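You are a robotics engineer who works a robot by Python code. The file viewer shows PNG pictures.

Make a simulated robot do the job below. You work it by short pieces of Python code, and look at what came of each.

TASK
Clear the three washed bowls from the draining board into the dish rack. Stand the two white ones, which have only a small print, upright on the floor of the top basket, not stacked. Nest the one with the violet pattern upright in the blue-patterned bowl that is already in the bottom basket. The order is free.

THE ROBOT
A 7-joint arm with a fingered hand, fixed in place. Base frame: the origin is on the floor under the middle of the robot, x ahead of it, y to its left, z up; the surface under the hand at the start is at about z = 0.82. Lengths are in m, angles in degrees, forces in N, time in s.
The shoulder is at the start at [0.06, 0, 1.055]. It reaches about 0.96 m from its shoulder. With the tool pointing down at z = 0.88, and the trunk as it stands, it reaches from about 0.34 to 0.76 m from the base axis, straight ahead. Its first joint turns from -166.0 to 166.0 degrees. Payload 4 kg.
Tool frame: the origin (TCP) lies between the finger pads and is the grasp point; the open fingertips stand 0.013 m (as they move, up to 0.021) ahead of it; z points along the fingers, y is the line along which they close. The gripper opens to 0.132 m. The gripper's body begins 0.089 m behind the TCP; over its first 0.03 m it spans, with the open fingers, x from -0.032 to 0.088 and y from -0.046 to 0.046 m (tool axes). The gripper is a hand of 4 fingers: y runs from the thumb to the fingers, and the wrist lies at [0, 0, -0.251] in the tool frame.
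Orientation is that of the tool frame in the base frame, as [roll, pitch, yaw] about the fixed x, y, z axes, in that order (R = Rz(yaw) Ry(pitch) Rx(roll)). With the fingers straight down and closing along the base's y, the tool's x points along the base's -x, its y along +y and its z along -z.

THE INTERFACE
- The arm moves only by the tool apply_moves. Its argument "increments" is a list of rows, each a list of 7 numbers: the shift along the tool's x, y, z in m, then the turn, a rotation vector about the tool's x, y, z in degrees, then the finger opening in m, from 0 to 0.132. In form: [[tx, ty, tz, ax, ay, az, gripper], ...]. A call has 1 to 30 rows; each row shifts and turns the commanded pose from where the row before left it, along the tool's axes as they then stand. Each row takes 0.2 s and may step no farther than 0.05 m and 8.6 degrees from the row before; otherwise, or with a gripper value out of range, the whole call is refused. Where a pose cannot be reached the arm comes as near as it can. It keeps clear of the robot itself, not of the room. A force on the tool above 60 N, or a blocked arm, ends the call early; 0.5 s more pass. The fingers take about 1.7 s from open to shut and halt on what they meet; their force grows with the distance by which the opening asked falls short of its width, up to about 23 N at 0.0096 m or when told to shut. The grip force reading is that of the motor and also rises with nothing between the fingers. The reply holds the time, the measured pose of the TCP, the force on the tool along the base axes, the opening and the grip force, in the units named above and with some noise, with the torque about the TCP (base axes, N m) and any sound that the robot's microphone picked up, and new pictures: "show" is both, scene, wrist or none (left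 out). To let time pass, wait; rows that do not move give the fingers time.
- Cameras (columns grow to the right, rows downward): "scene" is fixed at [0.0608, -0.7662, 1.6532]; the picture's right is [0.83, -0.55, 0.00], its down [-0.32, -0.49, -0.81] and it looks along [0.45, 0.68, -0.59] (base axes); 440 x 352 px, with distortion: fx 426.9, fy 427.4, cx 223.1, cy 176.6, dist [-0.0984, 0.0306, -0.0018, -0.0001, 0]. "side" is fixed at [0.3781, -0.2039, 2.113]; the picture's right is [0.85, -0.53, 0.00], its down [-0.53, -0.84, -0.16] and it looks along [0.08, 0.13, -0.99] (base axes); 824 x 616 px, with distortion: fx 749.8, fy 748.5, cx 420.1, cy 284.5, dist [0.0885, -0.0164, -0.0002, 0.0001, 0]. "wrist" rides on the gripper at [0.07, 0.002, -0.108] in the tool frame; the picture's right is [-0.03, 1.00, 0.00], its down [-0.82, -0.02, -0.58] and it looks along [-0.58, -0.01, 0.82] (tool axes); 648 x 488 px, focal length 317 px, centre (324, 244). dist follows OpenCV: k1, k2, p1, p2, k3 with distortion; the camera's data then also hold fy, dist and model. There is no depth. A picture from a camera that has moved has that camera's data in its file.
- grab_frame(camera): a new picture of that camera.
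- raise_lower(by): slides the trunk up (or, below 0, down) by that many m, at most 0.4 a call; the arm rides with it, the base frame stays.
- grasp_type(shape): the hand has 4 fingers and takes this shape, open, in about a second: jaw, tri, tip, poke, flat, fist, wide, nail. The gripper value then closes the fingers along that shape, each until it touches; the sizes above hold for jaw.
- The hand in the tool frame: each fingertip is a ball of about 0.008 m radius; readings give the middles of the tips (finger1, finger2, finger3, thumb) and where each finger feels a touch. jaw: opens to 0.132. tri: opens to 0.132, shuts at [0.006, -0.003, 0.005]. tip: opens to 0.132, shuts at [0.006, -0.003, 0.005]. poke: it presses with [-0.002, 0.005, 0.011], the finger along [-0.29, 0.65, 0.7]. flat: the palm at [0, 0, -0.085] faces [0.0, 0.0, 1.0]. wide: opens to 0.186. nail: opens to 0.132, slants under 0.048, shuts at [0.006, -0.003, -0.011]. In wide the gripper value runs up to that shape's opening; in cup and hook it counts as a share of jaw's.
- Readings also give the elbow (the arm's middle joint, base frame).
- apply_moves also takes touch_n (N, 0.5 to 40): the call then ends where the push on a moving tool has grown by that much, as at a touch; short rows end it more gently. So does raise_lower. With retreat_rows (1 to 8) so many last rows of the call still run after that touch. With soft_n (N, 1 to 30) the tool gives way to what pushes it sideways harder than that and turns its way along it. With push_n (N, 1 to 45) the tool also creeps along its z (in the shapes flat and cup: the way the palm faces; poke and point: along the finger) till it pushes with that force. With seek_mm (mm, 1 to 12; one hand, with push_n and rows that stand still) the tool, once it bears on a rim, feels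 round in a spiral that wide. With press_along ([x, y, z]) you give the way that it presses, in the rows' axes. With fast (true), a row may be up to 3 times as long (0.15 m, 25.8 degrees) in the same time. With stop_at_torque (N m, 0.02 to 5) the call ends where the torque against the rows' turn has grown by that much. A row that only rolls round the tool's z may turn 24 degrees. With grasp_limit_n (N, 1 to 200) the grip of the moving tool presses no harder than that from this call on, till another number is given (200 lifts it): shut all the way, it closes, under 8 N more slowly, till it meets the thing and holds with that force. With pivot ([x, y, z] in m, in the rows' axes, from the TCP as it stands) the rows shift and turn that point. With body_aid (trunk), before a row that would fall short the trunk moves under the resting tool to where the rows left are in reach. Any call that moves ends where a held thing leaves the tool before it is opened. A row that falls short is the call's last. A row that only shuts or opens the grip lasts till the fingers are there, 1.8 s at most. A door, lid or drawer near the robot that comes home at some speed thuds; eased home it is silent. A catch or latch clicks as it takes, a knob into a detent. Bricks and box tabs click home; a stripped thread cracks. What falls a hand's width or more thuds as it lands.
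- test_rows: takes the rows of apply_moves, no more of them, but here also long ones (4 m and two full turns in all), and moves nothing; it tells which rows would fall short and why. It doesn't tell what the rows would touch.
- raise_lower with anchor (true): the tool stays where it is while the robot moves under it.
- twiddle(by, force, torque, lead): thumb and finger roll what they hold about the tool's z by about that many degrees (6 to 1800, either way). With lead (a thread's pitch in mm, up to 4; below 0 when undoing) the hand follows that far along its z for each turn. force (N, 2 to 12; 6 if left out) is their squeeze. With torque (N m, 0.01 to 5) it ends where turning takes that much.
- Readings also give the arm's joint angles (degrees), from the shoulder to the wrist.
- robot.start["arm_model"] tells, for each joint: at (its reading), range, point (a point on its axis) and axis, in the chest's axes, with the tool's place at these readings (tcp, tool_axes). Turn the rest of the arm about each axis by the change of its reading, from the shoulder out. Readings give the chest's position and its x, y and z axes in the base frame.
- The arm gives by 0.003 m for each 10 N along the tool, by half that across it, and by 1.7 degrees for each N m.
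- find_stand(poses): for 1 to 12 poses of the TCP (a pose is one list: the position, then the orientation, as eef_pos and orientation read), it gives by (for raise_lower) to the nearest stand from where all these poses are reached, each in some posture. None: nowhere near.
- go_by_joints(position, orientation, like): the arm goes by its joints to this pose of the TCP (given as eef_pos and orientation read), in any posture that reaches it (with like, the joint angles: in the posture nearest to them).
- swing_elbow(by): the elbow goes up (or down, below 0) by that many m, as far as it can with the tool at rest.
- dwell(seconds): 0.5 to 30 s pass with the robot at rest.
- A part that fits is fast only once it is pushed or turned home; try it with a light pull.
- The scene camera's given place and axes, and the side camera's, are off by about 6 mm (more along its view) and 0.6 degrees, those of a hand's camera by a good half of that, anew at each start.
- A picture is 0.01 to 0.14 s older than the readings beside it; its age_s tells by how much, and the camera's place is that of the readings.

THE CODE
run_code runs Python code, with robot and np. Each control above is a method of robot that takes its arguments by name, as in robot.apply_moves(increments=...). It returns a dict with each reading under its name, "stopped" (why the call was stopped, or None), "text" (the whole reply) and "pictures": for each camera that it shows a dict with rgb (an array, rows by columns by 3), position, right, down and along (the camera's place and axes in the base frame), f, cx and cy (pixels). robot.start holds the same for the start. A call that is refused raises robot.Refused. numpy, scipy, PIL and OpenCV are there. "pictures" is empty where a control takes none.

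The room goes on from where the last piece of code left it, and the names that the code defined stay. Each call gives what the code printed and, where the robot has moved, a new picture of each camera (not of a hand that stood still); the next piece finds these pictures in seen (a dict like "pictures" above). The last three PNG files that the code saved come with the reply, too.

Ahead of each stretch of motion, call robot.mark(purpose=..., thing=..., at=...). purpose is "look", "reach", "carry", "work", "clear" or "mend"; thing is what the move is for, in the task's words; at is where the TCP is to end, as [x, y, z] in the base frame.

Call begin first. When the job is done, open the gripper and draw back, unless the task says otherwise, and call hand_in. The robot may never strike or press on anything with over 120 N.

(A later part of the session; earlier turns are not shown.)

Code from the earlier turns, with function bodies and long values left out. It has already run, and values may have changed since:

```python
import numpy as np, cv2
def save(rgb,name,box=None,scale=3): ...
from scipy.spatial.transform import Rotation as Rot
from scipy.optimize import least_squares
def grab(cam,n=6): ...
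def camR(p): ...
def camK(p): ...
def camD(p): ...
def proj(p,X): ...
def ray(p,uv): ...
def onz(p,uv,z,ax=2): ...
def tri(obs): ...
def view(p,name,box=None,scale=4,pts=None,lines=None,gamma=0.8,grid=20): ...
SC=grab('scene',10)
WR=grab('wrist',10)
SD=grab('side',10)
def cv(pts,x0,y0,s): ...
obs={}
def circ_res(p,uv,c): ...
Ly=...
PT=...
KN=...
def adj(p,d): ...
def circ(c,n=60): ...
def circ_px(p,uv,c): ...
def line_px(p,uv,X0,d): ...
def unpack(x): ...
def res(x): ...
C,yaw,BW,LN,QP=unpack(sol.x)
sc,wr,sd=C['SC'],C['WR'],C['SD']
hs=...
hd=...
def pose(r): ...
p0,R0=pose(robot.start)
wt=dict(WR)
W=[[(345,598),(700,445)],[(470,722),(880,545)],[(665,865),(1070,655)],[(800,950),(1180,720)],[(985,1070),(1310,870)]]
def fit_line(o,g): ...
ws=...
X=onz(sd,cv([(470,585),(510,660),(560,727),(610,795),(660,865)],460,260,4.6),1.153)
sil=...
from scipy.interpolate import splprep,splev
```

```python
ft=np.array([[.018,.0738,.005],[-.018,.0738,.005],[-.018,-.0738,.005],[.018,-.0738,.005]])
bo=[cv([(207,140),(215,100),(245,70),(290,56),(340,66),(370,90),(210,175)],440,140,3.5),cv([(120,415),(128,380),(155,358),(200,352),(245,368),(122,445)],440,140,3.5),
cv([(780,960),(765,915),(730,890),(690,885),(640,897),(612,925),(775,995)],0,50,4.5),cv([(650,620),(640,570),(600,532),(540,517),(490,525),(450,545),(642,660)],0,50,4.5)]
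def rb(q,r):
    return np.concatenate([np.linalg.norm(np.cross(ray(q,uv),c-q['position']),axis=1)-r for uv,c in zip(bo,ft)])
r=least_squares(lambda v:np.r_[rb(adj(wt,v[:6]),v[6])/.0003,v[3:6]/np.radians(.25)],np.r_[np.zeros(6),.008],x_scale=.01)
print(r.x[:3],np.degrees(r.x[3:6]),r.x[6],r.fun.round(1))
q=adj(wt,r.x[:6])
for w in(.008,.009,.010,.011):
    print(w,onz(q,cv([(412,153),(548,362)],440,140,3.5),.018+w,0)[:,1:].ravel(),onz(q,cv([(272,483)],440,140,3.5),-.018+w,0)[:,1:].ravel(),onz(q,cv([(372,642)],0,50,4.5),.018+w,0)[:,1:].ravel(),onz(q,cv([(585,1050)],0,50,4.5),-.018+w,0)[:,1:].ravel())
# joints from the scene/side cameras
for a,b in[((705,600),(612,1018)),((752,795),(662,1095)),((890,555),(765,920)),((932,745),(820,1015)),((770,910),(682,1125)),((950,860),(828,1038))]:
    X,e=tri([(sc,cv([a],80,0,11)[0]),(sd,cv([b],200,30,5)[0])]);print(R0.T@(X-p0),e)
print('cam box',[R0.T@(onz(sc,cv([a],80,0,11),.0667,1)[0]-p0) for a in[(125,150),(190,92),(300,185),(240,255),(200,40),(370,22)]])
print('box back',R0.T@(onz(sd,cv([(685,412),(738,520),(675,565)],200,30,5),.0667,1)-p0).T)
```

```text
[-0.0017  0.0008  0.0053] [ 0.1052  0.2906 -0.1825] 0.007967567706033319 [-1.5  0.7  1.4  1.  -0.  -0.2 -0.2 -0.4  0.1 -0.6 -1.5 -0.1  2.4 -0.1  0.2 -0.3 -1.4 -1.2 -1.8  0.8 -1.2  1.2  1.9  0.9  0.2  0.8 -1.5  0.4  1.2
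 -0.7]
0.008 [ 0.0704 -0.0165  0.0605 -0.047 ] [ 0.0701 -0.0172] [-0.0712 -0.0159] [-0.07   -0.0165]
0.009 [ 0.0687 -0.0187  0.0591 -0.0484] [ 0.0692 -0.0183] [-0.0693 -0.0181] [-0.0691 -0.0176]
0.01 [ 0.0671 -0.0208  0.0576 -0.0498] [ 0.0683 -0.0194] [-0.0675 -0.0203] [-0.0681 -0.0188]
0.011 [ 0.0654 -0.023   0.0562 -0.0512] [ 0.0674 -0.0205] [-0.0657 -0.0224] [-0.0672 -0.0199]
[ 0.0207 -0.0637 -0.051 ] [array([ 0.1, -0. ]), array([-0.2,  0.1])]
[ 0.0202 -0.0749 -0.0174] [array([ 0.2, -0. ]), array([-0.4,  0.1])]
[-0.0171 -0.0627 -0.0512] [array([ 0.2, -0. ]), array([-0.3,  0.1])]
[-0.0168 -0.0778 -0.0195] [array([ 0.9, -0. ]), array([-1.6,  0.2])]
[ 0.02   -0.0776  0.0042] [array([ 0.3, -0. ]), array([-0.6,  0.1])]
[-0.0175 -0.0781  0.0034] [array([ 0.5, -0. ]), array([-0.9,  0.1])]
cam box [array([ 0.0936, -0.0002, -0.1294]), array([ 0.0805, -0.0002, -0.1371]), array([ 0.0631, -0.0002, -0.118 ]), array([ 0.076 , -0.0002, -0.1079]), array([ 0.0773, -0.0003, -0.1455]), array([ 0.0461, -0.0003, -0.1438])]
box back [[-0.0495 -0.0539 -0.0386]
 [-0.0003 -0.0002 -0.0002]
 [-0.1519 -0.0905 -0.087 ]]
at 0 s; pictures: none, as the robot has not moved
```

```python
from scipy.interpolate import PchipInterpolator, CubicSpline
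from scipy.spatial.transform import RotationSpline, Slerp
print('handle posts',onz(sd,np.array([(486,77),(473,132),(545,165),(523,205.)]),.53,0))
print('wall',onz(wr,np.array([(280,277.)]),.82))
xw=onz(wr,np.array([(280,277.)]),.82)[0,0]
e=onz(sc,np.array([(238,74),(238,19.)]),xw-.005,0);print('wall rack',e,onz(sc,np.array([(178,74),(179,89.)]),e[0,1],1))
WCORR=r.x[:6].copy()
def RT(h,th,roll=0):
    h,th=np.radians([h,th]);z=np.array([np.sin(th)*np.cos(h),np.sin(th)*np.sin(h),-np.cos(th)]);x=np.array([-np.sin(h),np.cos(h),0])
    R=np.c_[x,np.cross(z,x),z]
    return Rot.from_rotvec(np.radians(roll)*np.array([np.cos(h),np.sin(h),0])).as_matrix()@R
def plan(start,wps,v=.04,w=7.,ramp=2.0,vend=0.25):
    # start,wps: (pos,R,opening); smooth path through the points, eased at both ends
    W=[start]+list(wps);P=np.array([a[0] for a in W],float);Rs=Rot.from_matrix([a[1] for a in W]);G=np.array([a[2] for a in W],float)
    d=np.maximum(np.linalg.norm(np.diff(P,axis=0),axis=1)/v,np.degrees((Rs[:-1].inv()*Rs[1:]).magnitude())/w);d=np.maximum(d,1e-3)
    t=np.r_[0,np.cumsum(d)];fp=PchipInterpolator(t,P);rv=(Rs[0].inv()*Rs).as_rotvec();fr=PchipInterpolator(t,rv)
    tt=np.linspace(0,t[-1],600);PP=fp(tt);RR=Rs[0]*Rot.from_rotvec(fr(tt))
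    ds=np.maximum(np.linalg.norm(np.diff(PP,axis=0),axis=1)/v,np.degrees((RR[:-1].inv()*RR[1:]).magnitude())/w)+1e-9
    S=np.r_[0,np.cumsum(ds)];Sm=(S[1:]+S[:-1])/2
    sp=np.minimum(1,np.minimum(np.sqrt(vend**2+Sm/ramp*1.5),np.sqrt(vend**2+(S[-1]-Sm)/ramp*1.2)))
    T=np.r_[0,np.cumsum(ds/sp)];n=int(np.ceil(T[-1]));tk=np.interp(np.linspace(0,T[-1],n+1),T,tt)
    return [(fp(a),(Rs[0]*Rot.from_rotvec(fr(a))).as_matrix(),float(np.interp(a,t,G))) for a in tk]
def rows(path):
    return [list(map(float,np.r_[a[1].T@(b[0]-a[0]),np.degrees(Rot.from_matrix(a[1].T@b[1]).as_rotvec()),np.clip(b[2],0,.132)])) for a,b in zip(path[:-1],path[1:])]
def hand_spheres(g):
    S=[];yt=g/2+.008;L=.0995;a0=np.arcsin((.0738-.04)/L);a=np.arcsin((yt-.04)/L);c,s_=np.cos(a-a0),np.sin(a-a0)
    ch=np.array([[.04,-.089],[.059,-.048],[.069,-.0185],[.0738,.005]])-[.04,-.089];ch=ch@np.array([[c,-s_],[s_,c]])+[.04,-.089]
    for sx in(-.018,.018):
        for sy in(-1,1):
            for i in range(3):
                for f in(0,.33,.66,1): q_=ch[i]*(1-f)+ch[i+1]*f;S.append([sx,sy*q_[0],q_[1],.008 if i==2 and f>0 else .010])
    for x in(-.022,0,.022):
        for y in(-.033,0,.033):
            for z in(-.1,-.115,-.13): S.append([x,y,z,.014])
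    for z in np.arange(-.15,-.26,-.02): S.append([0,0,z,.044])
    S+=[[-.04,0,-.14,.02],[.077,0,-.122,.024],[.05,0,-.13,.02]]
    return np.array(S)
def sbox(X,lo,hi):
    c=(np.array(lo)+hi)/2;h=(np.array(hi)-lo)/2;q_=abs(X-c)-h;return np.linalg.norm(np.maximum(q_,0),axis=1)+np.minimum(q_.max(1),0)
def sseg(X,a,b,r_):
    a=np.array(a,float);b=np.array(b,float);t=np.clip((X-a)@(b-a)/((b-a)@(b-a)),0,1);return np.linalg.norm(X-a-t[:,None]*(b-a),axis=1)-r_
ENV={'cupboard':lambda X:sbox(X,[.53,-2,1.438],[.9,2,2.2]),'handles':lambda X:sbox(X,[.48,-.06,1.46],[.53,.09,1.75]),'wall':lambda X:.81-X[:,0],'counter':lambda X:sbox(X,[.24,-2,.5],[.9,2,.82]),
'topfront':lambda X:sbox(X,[.483,-.58,1.15],[.50,-.128,1.228]),'hooks':lambda X:sbox(X,[.472,-.56,1.145],[.51,-.15,1.176]),'topfloor':lambda X:sbox(X,[.5,-.56,1.138],[.8,-.15,1.152]),
'topL':lambda X:sseg(X,[.49,-.135,1.217],[.79,-.135,1.262],.009),'topR':lambda X:sseg(X,[.49,-.572,1.217],[.79,-.572,1.262],.009),
'legL':lambda X:sbox(X,[.495,-.125,.82],[.8,-.105,1.24]),'legR':lambda X:sbox(X,[.495,-.60,.82],[.8,-.58,1.24]),'botfront':lambda X:sbox(X,[.483,-.58,.82],[.498,-.128,.881]),'tray':lambda X:sbox(X,[.388,-.58,.82],[.49,-.12,.84]),
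'mugs':lambda X:sbox(X,[.62,.38,1.0],[.82,1.,1.3])}
PROF={'W':[(0,.0707),(.01,.069),(.02,.068),(.035,.066),(.05,.062),(.06,.054),(.068,.042),(.076,.034)],'V':[(0,.074),(.01,.071),(.02,.067),(.03,.063),(.04,.058),(.05,.052),(.06,.044),(.068,.034),(.077,.03)],
'U':[(0,.076),(.01,.074),(.02,.0715),(.03,.069),(.04,.066),(.05,.06),(.06,.053),(.068,.04),(.077,.033)]}
def bowl_pts(kind,c,n=32):
    return np.concatenate([circ([c[0],c[1],c[2]-d,r_],n) for d,r_ in PROF[kind]])
OTHER={k:(kind,BW[k][:3].copy()) for k,kind in dict(A='W',B='W',V='V',U='U').items()}
from scipy.spatial import cKDTree
def check(path,held=None,skip=()):
    out={}
    trees={k:cKDTree(bowl_pts(*v,n=120)) for k,v in OTHER.items() if k not in skip}
    for i,(a,b) in enumerate(zip(path[:-1],path[1:])):
        for f in(.33,.66,1):
            p=a[0]*(1-f)+b[0]*f;R=Slerp([0,1],Rot.from_matrix([a[1],b[1]]))(f).as_matrix();S=hand_spheres(b[2])
            sets=[('hand',p+S[:,:3]@R.T,S[:,3])]
            if held is not None: sets.append(('bowl',p+held@R.T,0))
            for nm,X,r_ in sets:
                for k,fn in list(ENV.items())+[(k,(lambda X,t=t:t.query(X)[0])) for k,t in trees.items()]:
                    d=(fn(X)-r_).min()
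                    if d<out.get((nm,k),(.05,))[0]: out[(nm,k)]=(round(float(d),3),i)
    return out
def show(r):
    print({k:r[k] for k in('stopped','clock','eef_pos','orientation','force','ft_torque','opening','grasp_force','joint angles','elbow','chest position') if k in r})
def grasp_pose(c,h,th,rad,depth):
    return np.array([c[0]-rad*np.cos(np.radians(h)),c[1]-rad*np.sin(np.radians(h)),c[2]-depth]),RT(h,th)
CUR=(p0,R0,.132)
gA,RA=grasp_pose(BW['A'],10,33,.0665,.02)
path=plan(CUR,[(gA+[-.02,-.005,.17],RT(10,30),.04),(gA+[-.005,0,.06],RA,.04)])
print(len(path),check(path));print(robot.test_rows(increments=rows(path))['text'])
```

```text
handle posts [[ 0.53   -0.0436  1.6446]
 [ 0.53   -0.0411  1.5389]
 [ 0.53   -0.1146  1.6429]
 [ 0.53   -0.1134  1.5411]]
wall [[ 0.8483 -0.0465  0.82  ]]
wall rack [[0.8433 0.3172 1.0937]
 [0.8433 0.3224 1.2728]] [[0.6213 0.3172 1.1461]
 [0.6214 0.3172 1.0973]]
19 {('hand', 'handles'): (0.018, 0), ('hand', 'A'): (0.018, 17)}
every row is in reach
fingertips at the last pose, as now bent (base frame): [[0.553, 0.178, 0.975], [0.559, 0.142, 0.975], [0.437, 0.121, 0.894], [0.43, 0.156, 0.894]]
at 0 s; pictures: scene, wrist, side
```

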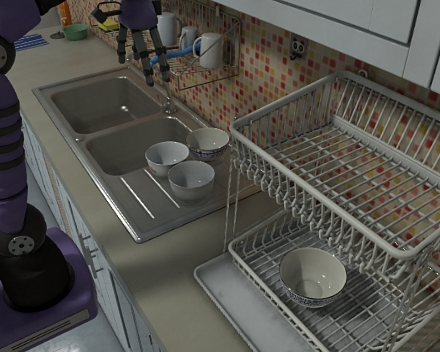

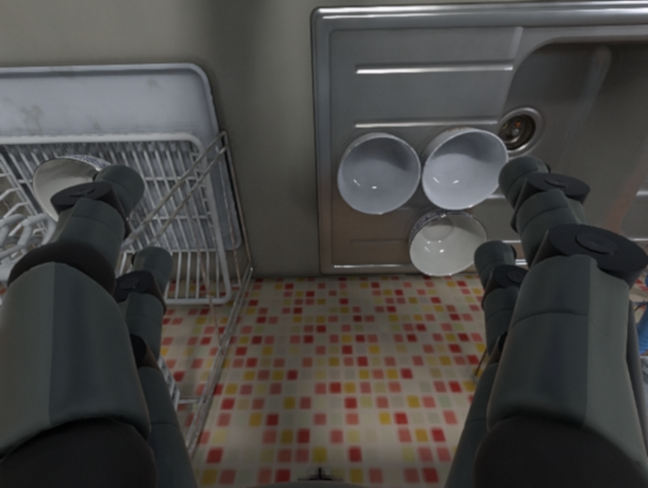

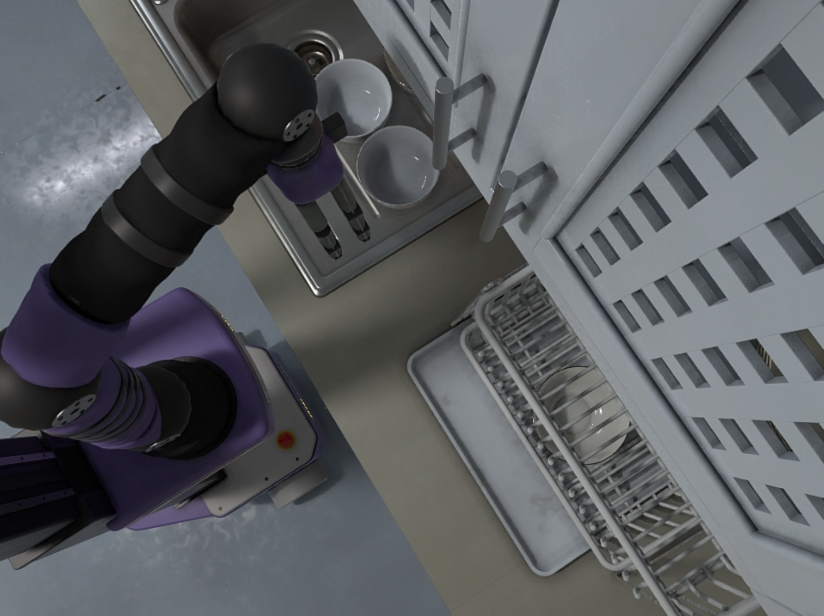

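```python
ENV['handles']=lambda X:sbox(X,[.485,-.125,1.51],[.53,-.03,1.68]);ENV['mugs']=lambda X:sbox(X,[.615,.31,1.085],[.85,1.,1.3]);ENV['wall']=lambda X:.835-X[:,0]
def held_pts(kind,c,p,R): return (bowl_pts(kind,c)-p)@R
def T(wps):
    t=robot.test_rows(increments=rows([CUR]+wps))['text'];print(t.split('fingertips')[0])
hA=held_pts('W',BW['A'],gA,RA)
for hp in(-10,-20):
    gP,RP=grasp_pose([.635,-.432,1.228],hp,33,.0665,.02)
    wps=[(gA+[-.008,0,.06],RA,0),(np.array([.41,.09,1.2]),RT(3,33),0),(np.array([.40,-.05,1.305]),RT(-3,33),0),(np.array([.45,-.30,1.31]),RP,0),(gP+[-.035,0,.095],RP,0),(gP+[0,0,.03],RP,0),(gP,RP,0)]
    pth=plan((gA,RA,0),wps);print(len(pth),check(pth,hA,skip='A'))
    T([(gA+[-.02,-.005,.17],RT(10,30),.04),(gA,RA,.04)]+wps)
gV,RV=grasp_pose(BW['V'],20,45,.068,.012);hV=held_pts('V',BW['V'],gV,RV)
def vp(c,h,th=45): p,R=grasp_pose(c,h,th,.068,.012);return p,R,0
wps=[vp([.70,.30,.95],20),vp([.55,.14,1.0],32),vp([.42,-.02,1.01],40),vp([.40,-.14,1.015],33),vp([.46,-.29,1.015],12),vp([.55,-.34,1.01],0),vp([.583,-.345,.97],0),vp([.583,-.345,.95],0)]
pth=plan((gV,RV,0),wps);print(len(pth),check(pth,hV,skip='ABV'))
T([(gA+[-.02,-.005,.17],RT(10,30),.04),(gV,RV,.04)]+wps)
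```

```text
29 {('hand', 'counter'): (0.047, 0), ('bowl', 'counter'): (0.008, 0), ('bowl', 'B'): (0.006, 0), ('bowl', 'legL'): (0.011, 15), ('bowl', 'topfront'): (0.023, 15), ('bowl', 'topL'): (0.023, 15), ('hand', 'cupboard'): (0.016, 24), ('hand', 'topfront'): (0.004, 27), ('bowl', 'topfloor'): (-0.0, 27), ('hand', 'hooks'): (0.038, 27), ('hand', 'topfloor'): (0.039, 27)}
every row is in reach

29 {('hand', 'counter'): (0.047, 0), ('bowl', 'counter'): (0.008, 0), ('bowl', 'B'): (0.006, 0), ('bowl', 'legL'): (0.01, 14), ('bowl', 'topfront'): (0.023, 15), ('bowl', 'topL'): (0.023, 15), ('hand', 'cupboard'): (0.012, 24), ('hand', 'topfront'): (0.006, 27), ('bowl', 'topfloor'): (-0.0, 27), ('hand', 'hooks'): (0.039, 27), ('hand', 'topfloor'): (0.039, 27)}
every row is in reach

26 {('bowl', 'counter'): (0.007, 0), ('bowl', 'legL'): (0.02, 15), ('bowl', 'U'): (0.012, 24), ('hand', 'hooks'): (0.047, 22), ('hand', 'U'): (0.001, 24), ('bowl', 'botfront'): (0.038, 24), ('hand', 'botfront'): (0.042, 24)}
would fall short: row 5 (row 5: joint 4 at its end (1 is at the shoulder); short by 0.126 m and 5.0 degrees; another posture of the arm reaches the last pose; with body_aid the robot looks for a place from which the rows are in reach)
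at 0 s; pictures: scene, wrist, side
```

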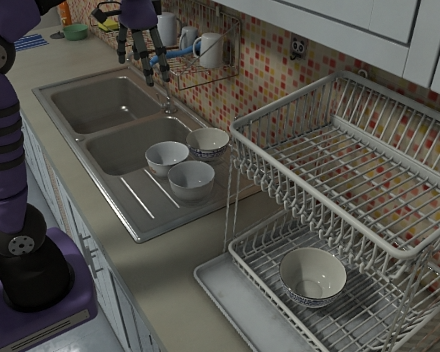

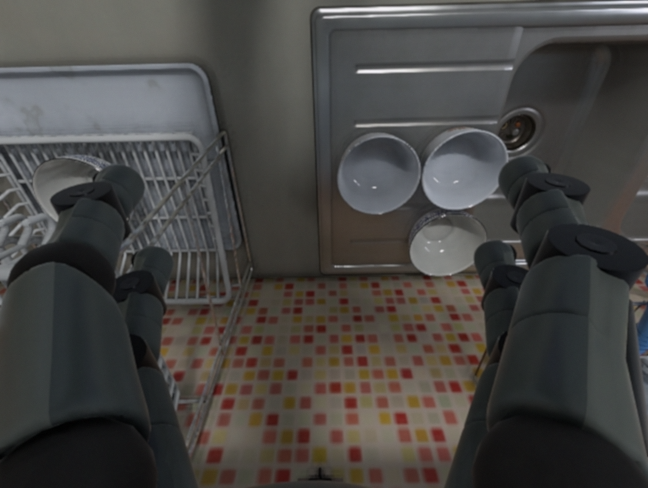

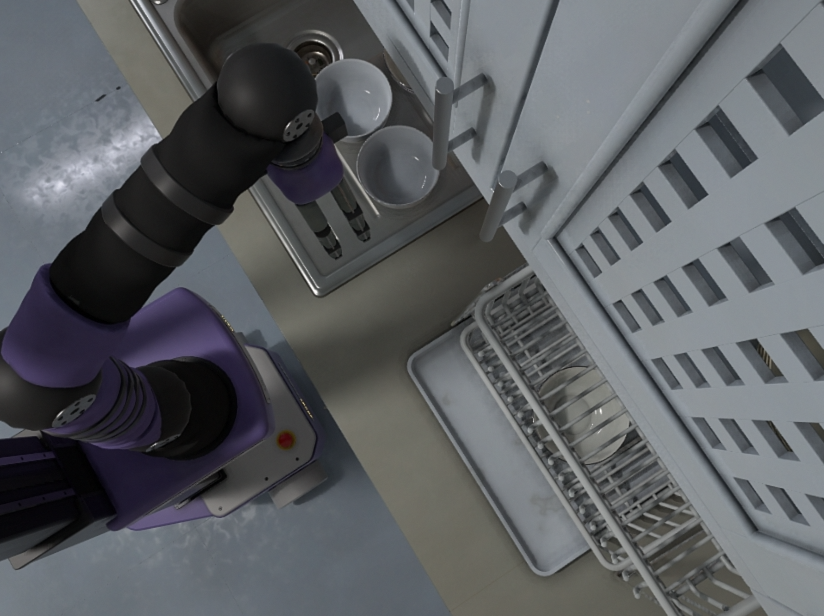

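```python
def run(path,**kw):
    global CUR,LAST
    R_=rows(path);assert len(R_)<=30,len(R_)
    r=robot.apply_moves(increments=R_,**kw);LAST=r;show(r)
    p,R=pose(r)
    if r['stopped'] is None and np.linalg.norm(p-path[-1][0])<.004: CUR=path[-1]
    else: CUR=(p,R,path[-1][2]);print(r['text'])
    print('pos err',p-path[-1][0],'rot err',np.degrees(Rot.from_matrix(R@path[-1][1].T).as_rotvec()))
    return r
def wcam(n=6):
    p=grab('wrist',n);P,R=pose(LAST);q=dict(p);q['position']=p['position']+R@WCORR[:3];M=Rot.from_rotvec(R@WCORR[3:6]).as_matrix()
    for k in('right','down','along'): q[k]=M@p[k]
    return q
def fixed(cam,n=8):
    q=dict(sc if cam=='scene' else sd);q['rgb']=grab(cam,n)['rgb'];return q
path=plan(CUR,[(gA+[-.02,-.008,.17],RT(10,30),.036),(gA+[-.005,0,.055],RA,.036)])
robot.mark(purpose='reach',thing='first white bowl',at=list(map(float,path[-1][0])))
r=run(path)
print(r['fingertips'])
w1=wcam();view(w1,'a.png',None,2,grid=20,pts=[circ(BW[k],120) for k in 'ABV'])
s1=fixed('scene');view(s1,'b.png',(90,70,250,220),8,grid=10)
```

```text
{'stopped': None, 'clock': 4.9, 'eef_pos': [0.4915, 0.1492, 0.9331], 'orientation': [147.2, 0.0, 99.9], 'force': [0.2, -0.3, 0.3], 'ft_torque': [0.01, 0.0, 0.0], 'opening': 0.037, 'grasp_force': 0.0, 'joint angles': [-16.2, 12.8, 7.4, 135.9, -94.9, 8.7, 105.5], 'elbow': [0.1687, 0.0415, 1.4071], 'chest position': [0.0006, 0.0003, 1.0555]}
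pos err [0.0009 0.0007 0.0002] rot err [-0.0346  0.197  -0.1   ]
[[0.0186, 0.0264, 0.0053], [-0.0181, 0.0252, 0.0052], [-0.0179, -0.0263, 0.0048], [0.0182, -0.0257, 0.0057]]
at 5 s; pictures: scene, wrist, side, a.png, b.png
```

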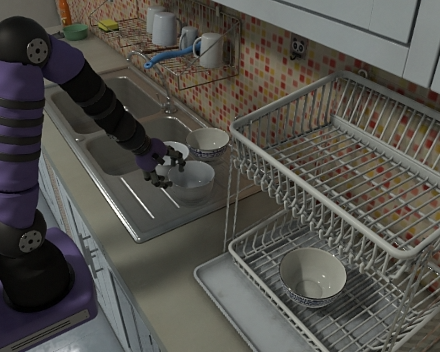

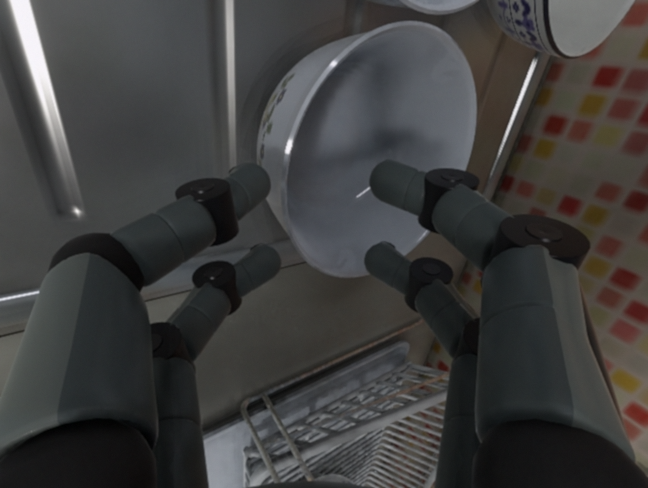

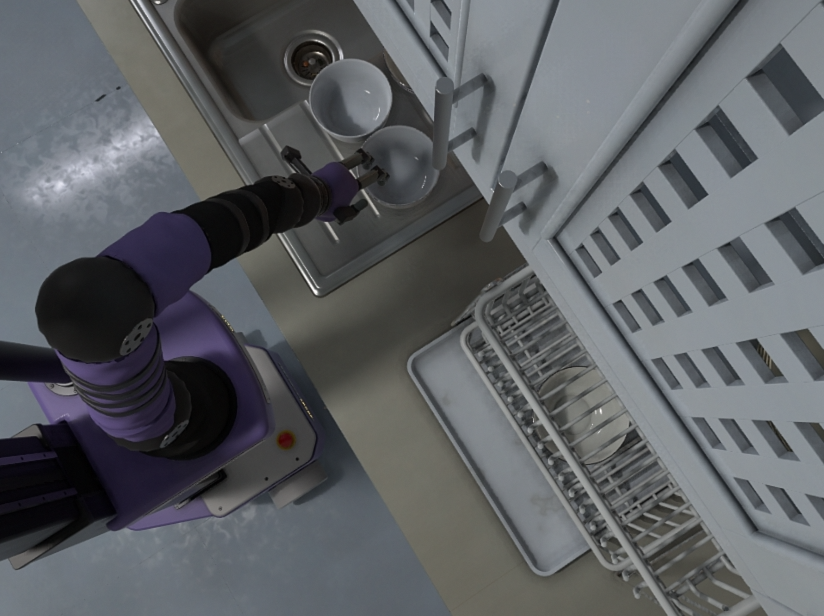

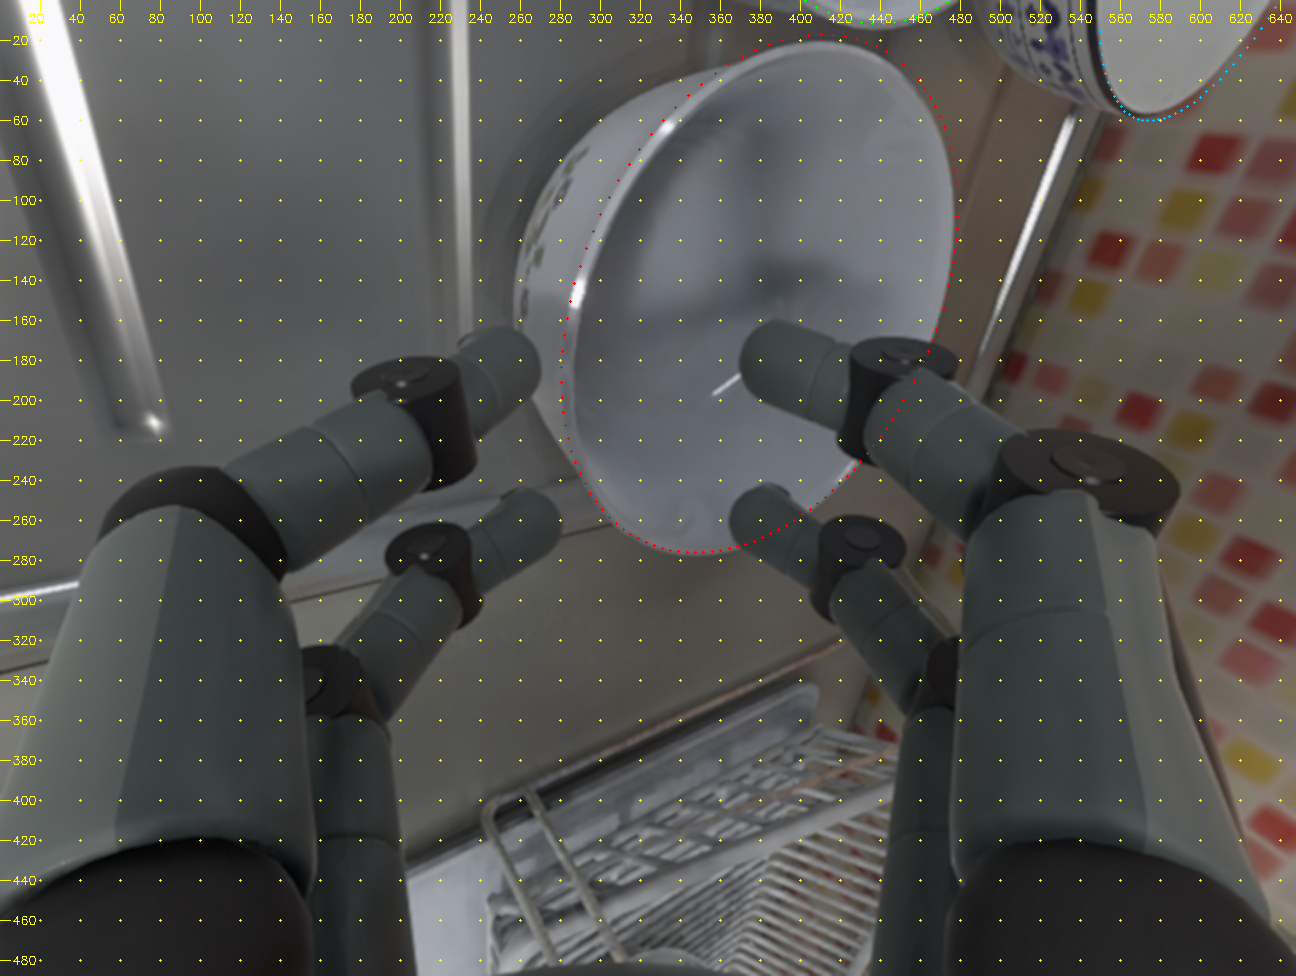

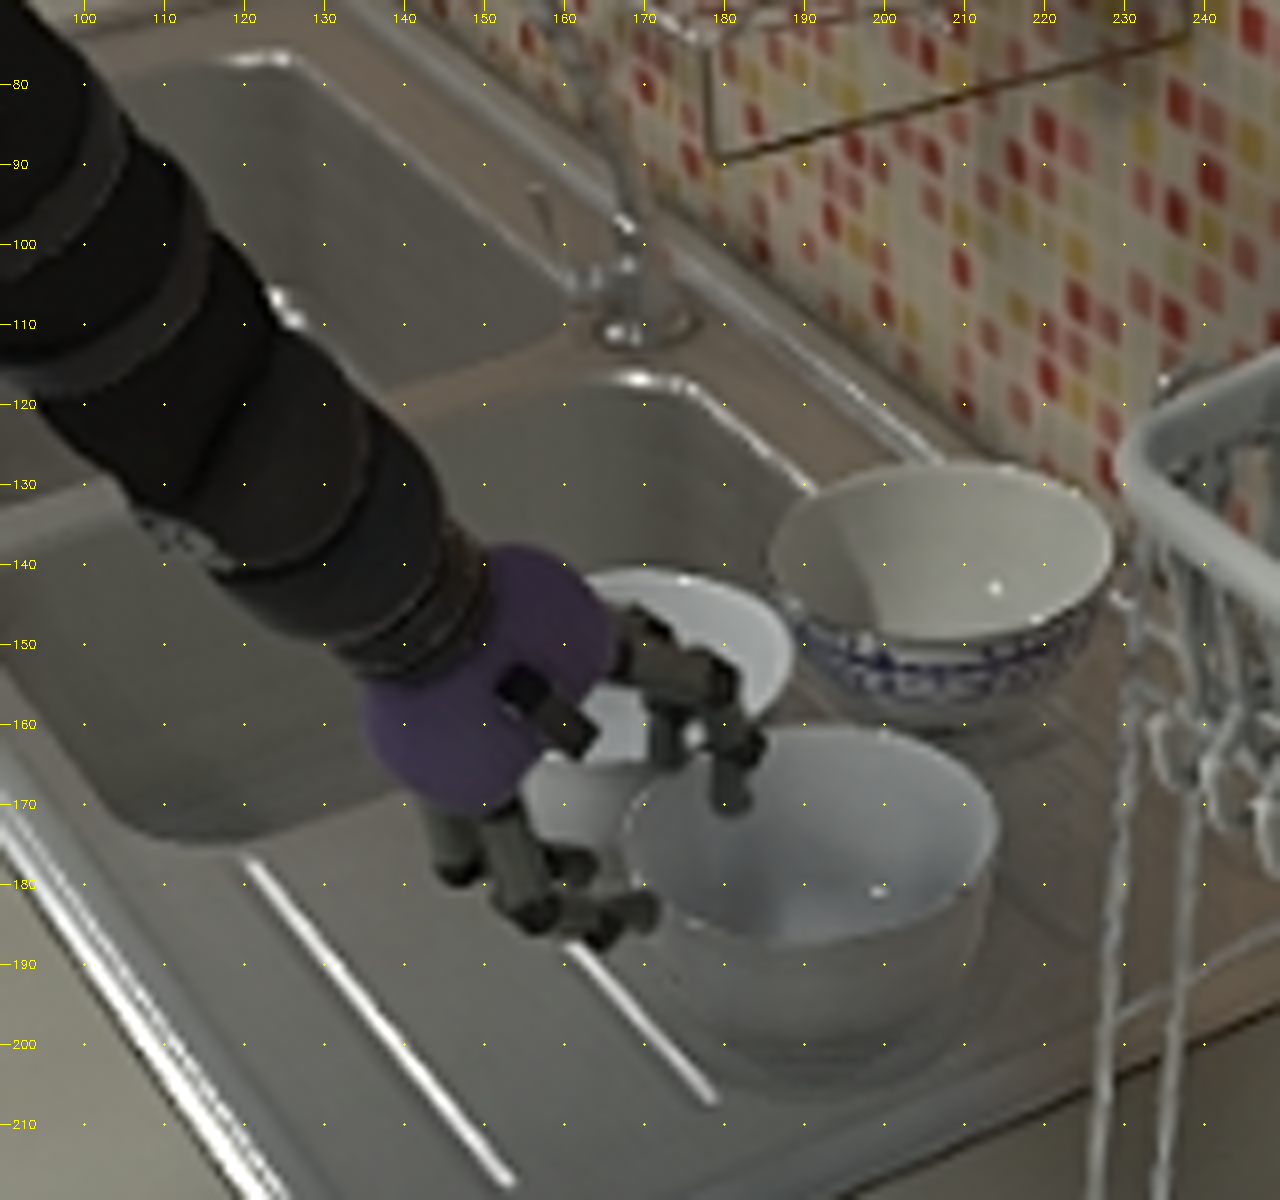

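```python
def totool(p):
    P,R=pose(LAST);q=dict(p);q['position']=R.T@(p['position']-P)
    for k in('right','down','along'): q[k]=R.T@p[k]
    return q
q=totool(w1)
print(onz(q,cv([(905,352),(1090,463),(405,372)],0,0,2),.0272,0),onz(q,cv([(862,538),(428,540)],0,0,2),-.0088,0))
print(proj(q,LAST['fingertips'])*2)
view(w1,'a.png',(240,0,500,290),4.5,grid=10)
```

```text
[[ 0.0272  0.0425 -0.0081]
 [ 0.0272  0.053  -0.0413]
 [ 0.0272 -0.0366 -0.0119]] [[-0.0088  0.041  -0.0109]
 [-0.0088 -0.0417 -0.0094]]
[[783.5932 368.4764]
 [761.2694 524.8156]
 [525.4639 529.0714]
 [503.843  375.0534]]
at 5 s; pictures: a.png
```

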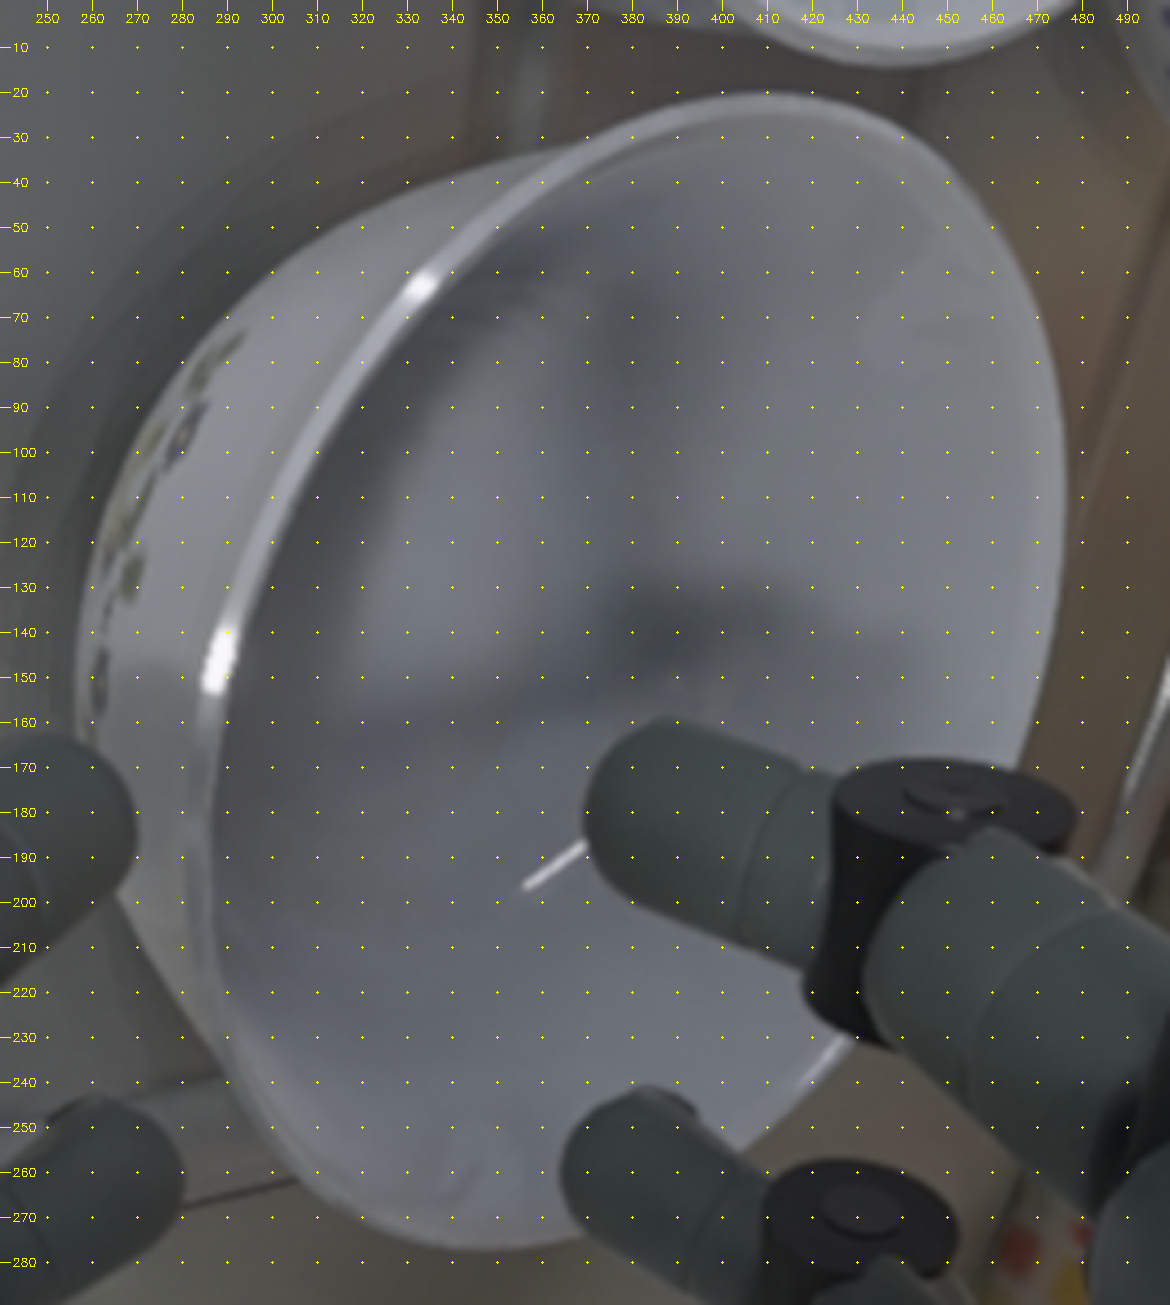

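```python
def unw(q):  # undo the mount correction of wcam
    P,R=pose(LAST);p=dict(q);p['position']=q['position']-R@WCORR[:3];M=Rot.from_rotvec(R@WCORR[3:6]).as_matrix().T
    for k in('right','down','along'): p[k]=M@q[k]
    return p,R
WV={'WR':(WR,R0),'W1':unw(w1)}
obs['A'].append(('W1',cv([(770,92),(650,108),(550,160),(450,240),(350,365),(270,490),(215,620),(187,780),(187,900),(215,1040),(290,1170),(400,1235),(500,1250),(780,1115),(1020,760),(1055,620),(1067,480),(1050,340),(990,215),(900,130)],240,0,4.5)))
obs['V'].append(('W1',cv([(1092,20),(1095,70),(1115,105),(1145,118),(1190,100),(1230,60)],0,0,2)))
PT['foot'].append(('W1',cv([(487,808)],0,0,2)))
def bundle():
    global sc,sd,WCORR,BW,LN,QP
    wn=list(WV)
    x0=np.r_[np.zeros(18),np.zeros(6*len(wn)),np.concatenate([BW[k] for k in obs]),np.concatenate([LN[k] for k in Ly]),np.concatenate([QP[k] for k in PT])]
    def un(x):
        C={'SC':adj(SC,x[:6]),'SD':adj(SD,x[6:12])};i=18
        for n in wn:
            p,R=WV[n];C[n]=adj(p,np.r_[R@x[12:15],R@x[15:18]]+x[i:i+6]);i+=6
        B={};L={};Q={}
        for k in obs: B[k]=x[i:i+4];i+=4
        for k in Ly: L[k]=x[i:i+2];i+=2
        for k in PT: Q[k]=x[i:i+3];i+=3
        return C,B,L,Q
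    def rs(x):
        C,B,L,Q=un(x);s6=lambda a,b:np.r_[[a]*3,[np.radians(b)]*3]
        r=[x[:6]/s6(.005,.4),x[6:12]/s6(.005,.4),x[12:18]/s6(.003,.25),rb(adj(wt,x[12:18]),.008)/.0008]
        for j in range(len(wn)): r.append(x[18+6*j:24+6*j]/s6(.0007,.15))
        for k,o in obs.items():
            for n,uv in o: r.append(circ_px(C[n],uv,B[k])/(.7 if n in('SC','SD','WR') else 1.2))
        for k,(o,_) in Ly.items():
            for n,uv in o: r.append(line_px(C[n],uv,np.array([L[k][0],0,L[k][1]]),np.array([0,1.,0]))/.7)
        for k,o in PT.items():
            for n,uv in o: r.append((proj(C[n],Q[k])-uv).ravel()/1.2)
        for n,uv,X in KN: r.append((proj(C[n],X)-uv).ravel()/1.2)
        return np.concatenate(r)
    s=least_squares(rs,x0,loss='soft_l1',x_scale=.01);C,BW,LN,QP=un(s.x);sc,sd=C['SC'],C['SD'];WCORR=s.x[12:18].copy()
    print(np.std(s.fun));print(s.x[:18+6*len(wn)].reshape(-1,6)*[1000,1000,1000,57.3,57.3,57.3]);print(BW);print(LN);print(QP)
    return C
C=bundle()
from scipy.optimize import brentq
from functools import lru_cache
@lru_cache(None)
def finger(yt):
    L=np.array([.051,.033,.0225]);M=np.array([.027,-.087]);t=np.array([yt,.005])-M
    def ch(b): a=np.array([0,-b,-1.85*b]);return np.cumsum(np.c_[L*np.sin(a),L*np.cos(a)],0)
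    b=brentq(lambda b:np.linalg.norm(ch(b)[-1])-np.linalg.norm(t),0,1.3);c=ch(b);a=np.arctan2(*t)-np.arctan2(*c[-1])
    return np.r_[[M],M+c@np.array([[np.cos(a),-np.sin(a)],[np.sin(a),np.cos(a)]])]
for y in(.0738,.026,.012): print(y,finger(y).ravel())
_hs=hand_spheres
def hand_spheres(g):
    S=[];ch=finger(round(max(g,.008)/2+.008,4))
    for sx in(-.018,.018):
        for sy in(-1,1):
            for i in range(3):
                for f in(0,.33,.66,1): q_=ch[i]*(1-f)+ch[i+1]*f;S.append([sx,sy*q_[0],q_[1],.008 if i==2 and f>0 else .0105])
    return np.r_[S,_hs(.05)[48:]]
OTHER={k:(kind,BW[k][:3].copy()) for k,kind in dict(A='W',B='W',V='V',U='U').items()}
```

```text
0.6679066887932515
[[ 1.183   1.2192  0.7978 -0.3013  0.376  -0.3765]
 [ 0.1474  1.0705  3.4294  0.1718 -0.0094 -0.1553]
 [-1.3656  0.4999  5.5742 -0.0348  0.099  -0.1331]
 [ 0.436   0.3344 -0.1275  0.0974 -0.0524  0.0343]
 [-0.2638 -0.0014  0.0606  0.0483  0.0372 -0.0181]]
{'A': array([0.5608, 0.1587, 0.8974, 0.0707]), 'B': array([0.5555, 0.3034, 0.8957, 0.0707]), 'V': array([0.7102, 0.3053, 0.8963, 0.0745]), 'U': array([ 0.5824, -0.3464,  0.9202,  0.076 ])}
{'topfront': array([0.4908, 1.2199]), 'botfront': array([0.4904, 0.8722]), 'tray': array([0.3925, 0.8328]), 'cup': array([0.5307, 1.44  ]), 'counter': array([0.2407, 0.8092])}
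{'stain': array([ 0.4195, -0.216 ,  0.8205]), 'foot': array([ 0.4998, -0.1113,  0.8236]), 'ridge2': array([0.4938, 0.1222, 0.8203]), 'sinkc': array([0.3273, 0.0548, 0.8177])}
0.0738 [ 0.027  -0.087   0.0601 -0.0482  0.072  -0.0174  0.0738  0.005 ]
0.026 [ 0.027  -0.087   0.0507 -0.0419  0.0429 -0.0098  0.026   0.005 ]
0.012 [ 0.027  -0.087   0.0427 -0.0385  0.0305 -0.0078  0.012   0.005 ]
at 5 s; pictures: none, as the robot has not moved
```

```python
gA,RA=grasp_pose(BW['A'],10,33,.0657,.018)
path=plan(CUR,[(gA+[-.001,0,.02],RA,.036),(gA,RA,.03)],v=.02)
print(len(path),check(path))
robot.mark(purpose='reach',thing='first white bowl',at=list(map(float,gA)))
path.append((gA,RA,0.))
r=run(path);print(r['text'])
w=wcam();view(w,'a.png',None,2,grid=20,pts=[circ(BW[k],120) for k in 'ABV'])
```

```text
6 {('hand', 'A'): (0.01, 3), ('hand', 'counter'): (0.035, 4)}
{'stopped': None, 'clock': 7.7, 'eef_pos': [0.4978, 0.1473, 0.88], 'orientation': [147.3, 0.0, 99.9], 'force': [0.1, -0.4, 0.3], 'ft_torque': [0.01, 0.17, 0.03], 'opening': 0.0, 'grasp_force': 16.2, 'joint angles': [-4.7, 22.8, 19.9, 136.6, -128.1, 17.3, 136.5], 'elbow': [0.2337, 0.0295, 1.3802], 'chest position': [0.0007, 0.0003, 1.0556]}
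pos err [0.0017 0.     0.0006] rot err [-0.0518  0.2955 -0.1   ]
clock: 7.7
eef_pos: [0.4978, 0.1473, 0.88]
orientation: [147.3, 0.0, 99.9]
force: [0.1, -0.4, 0.3]
ft_torque: [0.01, 0.17, 0.03]
opening: 0.0
grasp_force: 16.2
shape: jaw
fingertips: [[0.0179, 0.0083, 0.0052], [-0.0179, 0.0068, 0.0053], [-0.0179, -0.0097, 0.0058], [0.0194, -0.0059, 0.0046]]
touch: [[0.0202, 0.0042, 0.0041], [-0.0197, 0.0036, 0.004], [-0.0148, -0.0059, 0.0118], [0.0163, -0.0009, 0.0062]]
joint angles: [-4.7, 22.8, 19.9, 136.6, -128.1, 17.3, 136.5]
elbow: [0.2337, 0.0295, 1.3802]
joints allow a turn about the tool's z of: [100.0, -340.0]
trunk travel left (down, up): [-0.5, 0.09]
chest position: [0.0007, 0.0003, 1.0556]
chest axes: [[1.0, -0.0002, -0.0003], [0.0002, 1.0, -0.0001], [0.0003, 0.0001, 1.0]]
at 8 s; pictures: scene, wrist, side, a.png
```

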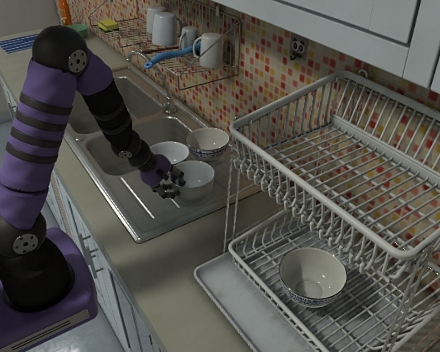

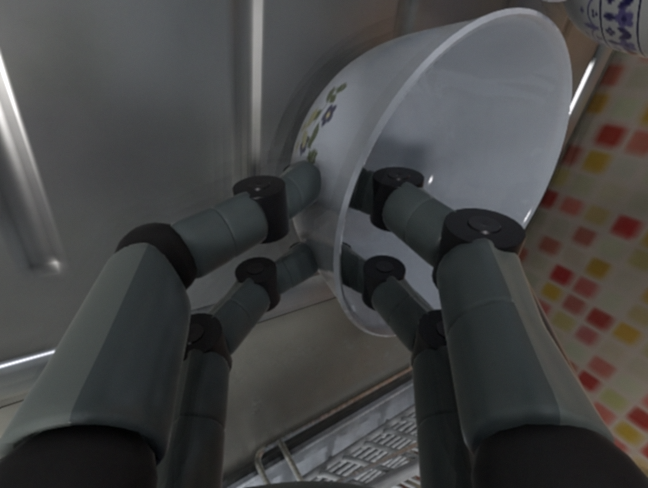

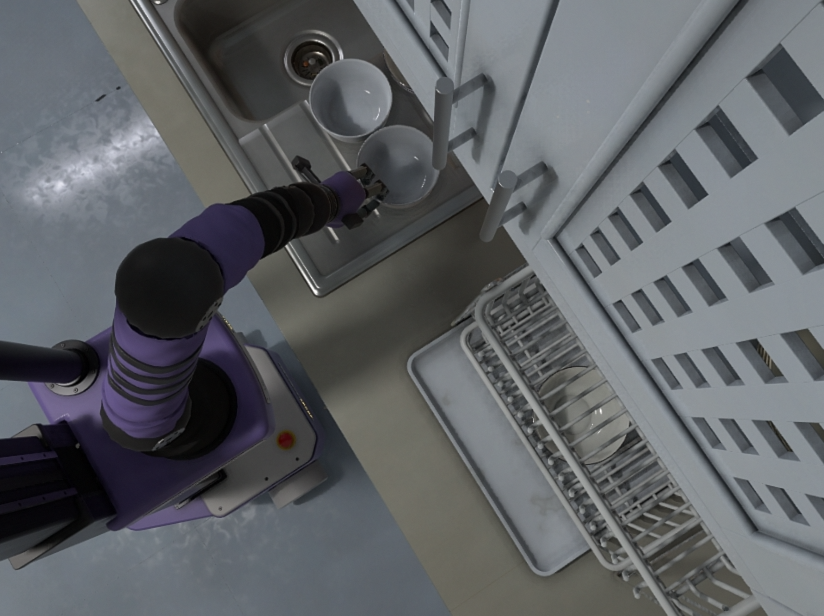

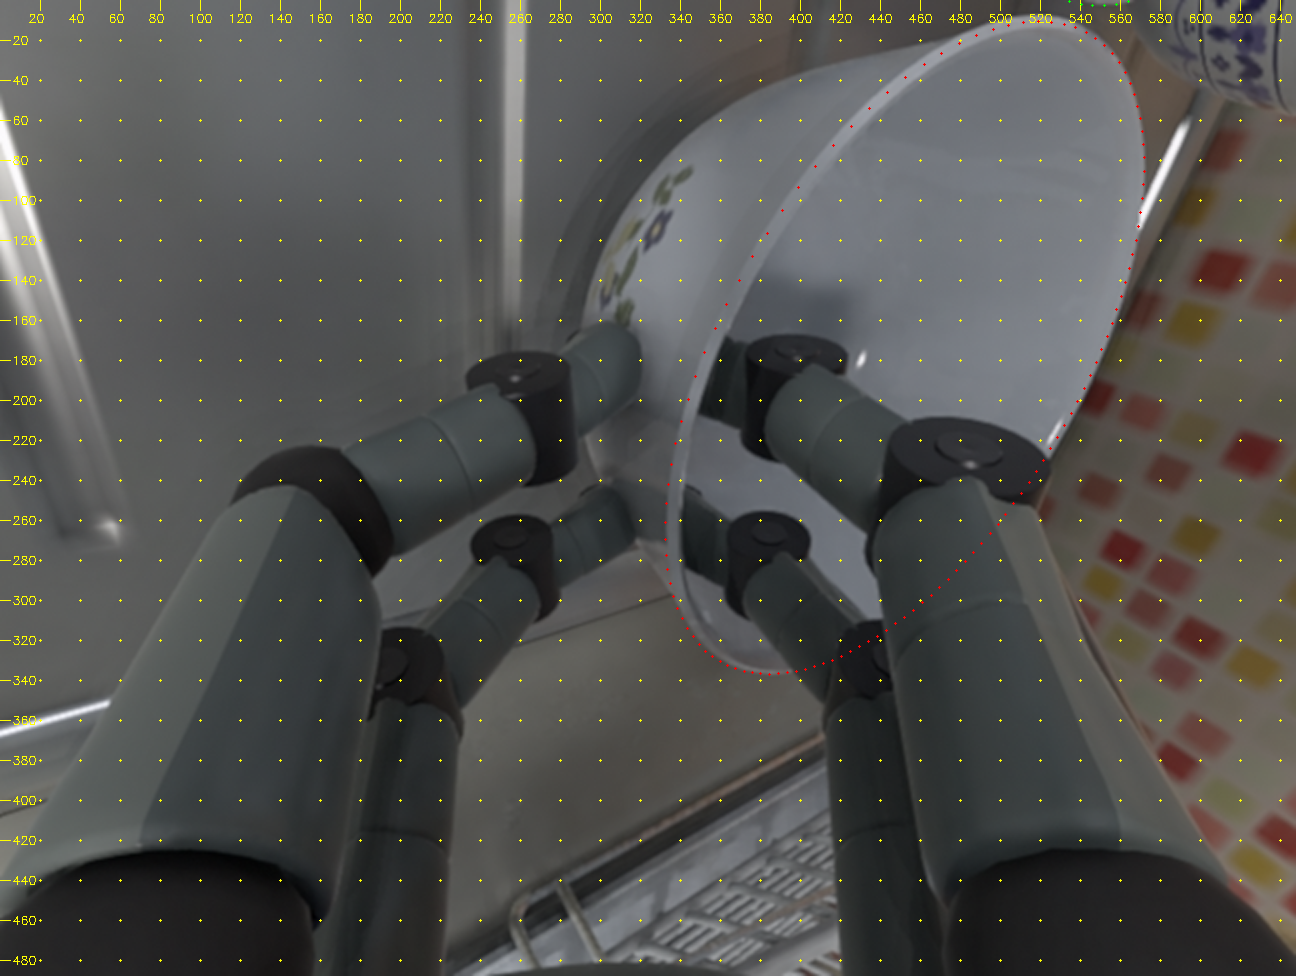

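```python
hA=held_pts('W',BW['A'],gA,RA)
path=plan(CUR,[(gA+[-.002,-.002,.02],RA,0),(gA+[-.012,-.01,.07],RA,0)],v=.025)
print(len(path),check(path,hA,skip='A'))
robot.mark(purpose='carry',thing='first white bowl',at=list(map(float,path[-1][0])))
r=run(path);print(r['text'])
def rim_tool(c,p,R,tilt=0):  # rim centre and normal in the tool frame
    return R.T@(c[:3]-p),R.T@np.array([0,0,1.])
def ring(c,n,r_,N=120):
    a=np.cross(n,[1,0,0] if abs(n[0])<.9 else [0,1,0]);a/=np.linalg.norm(a);b=np.cross(n,a);t=np.linspace(0,2*np.pi,N)[:,None];return c+r_*(np.cos(t)*a+np.sin(t)*b)
cA,nA=rim_tool(BW['A'],gA,RA)
P,R=pose(LAST)
w=wcam();view(w,'a.png',(260,0,620,380),3.3,grid=20,pts=[ring(P+R@cA,R@nA,.0707)])
s1=fixed('scene');view(s1,'b.png',(120,100,240,210),10,grid=10,pts=[ring(P+R@cA,R@nA,.0707,60)])
```

```text
6 {('hand', 'counter'): (0.042, 0), ('bowl', 'counter'): (0.005, 0), ('bowl', 'B'): (0.006, 0)}
{'stopped': None, 'clock': 9.3, 'eef_pos': [0.4857, 0.1373, 0.9506], 'orientation': [146.9, -0.1, 100.0], 'force': [0.1, 0.0, -2.6], 'ft_torque': [-0.02, 0.16, -0.02], 'opening': 0.0006, 'grasp_force': 23.3, 'joint angles': [-19.8, 9.2, 1.6, 136.9, -78.5, 6.5, 87.9], 'elbow': [0.1486, 0.0355, 1.412], 'chest position': [0.0007, 0.0003, 1.0559]}
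pos err [0.0016 0.     0.0012] rot err [ 0.1158 -0.0811 -0.0001]
clock: 9.3
eef_pos: [0.4857, 0.1373, 0.9506]
orientation: [146.9, -0.1, 100.0]
force: [0.1, 0.0, -2.6]
ft_torque: [-0.02, 0.16, -0.02]
opening: 0.0006
grasp_force: 23.3
shape: jaw
fingertips: [[0.0179, 0.0083, 0.0052], [-0.0175, 0.0059, 0.0053], [-0.0182, -0.0088, 0.0054], [0.0194, -0.0059, 0.0046]]
touch: [[0.0206, 0.0023, 0.0038], [-0.0201, 0.0022, 0.0032], [-0.0156, -0.0052, 0.0101], [0.0169, -0.0007, 0.0047]]
joint angles: [-19.8, 9.2, 1.6, 136.9, -78.5, 6.5, 87.9]
elbow: [0.1486, 0.0355, 1.412]
joints allow a turn about the tool's z of: [240.0, -260.0]
trunk travel left (down, up): [-0.5, 0.09]
chest position: [0.0007, 0.0003, 1.0559]
chest axes: [[1.0, -0.0002, -0.0003], [0.0002, 1.0, -0.0001], [0.0003, 0.0001, 1.0]]
at 9 s; pictures: scene, wrist, side, a.png, b.png
```

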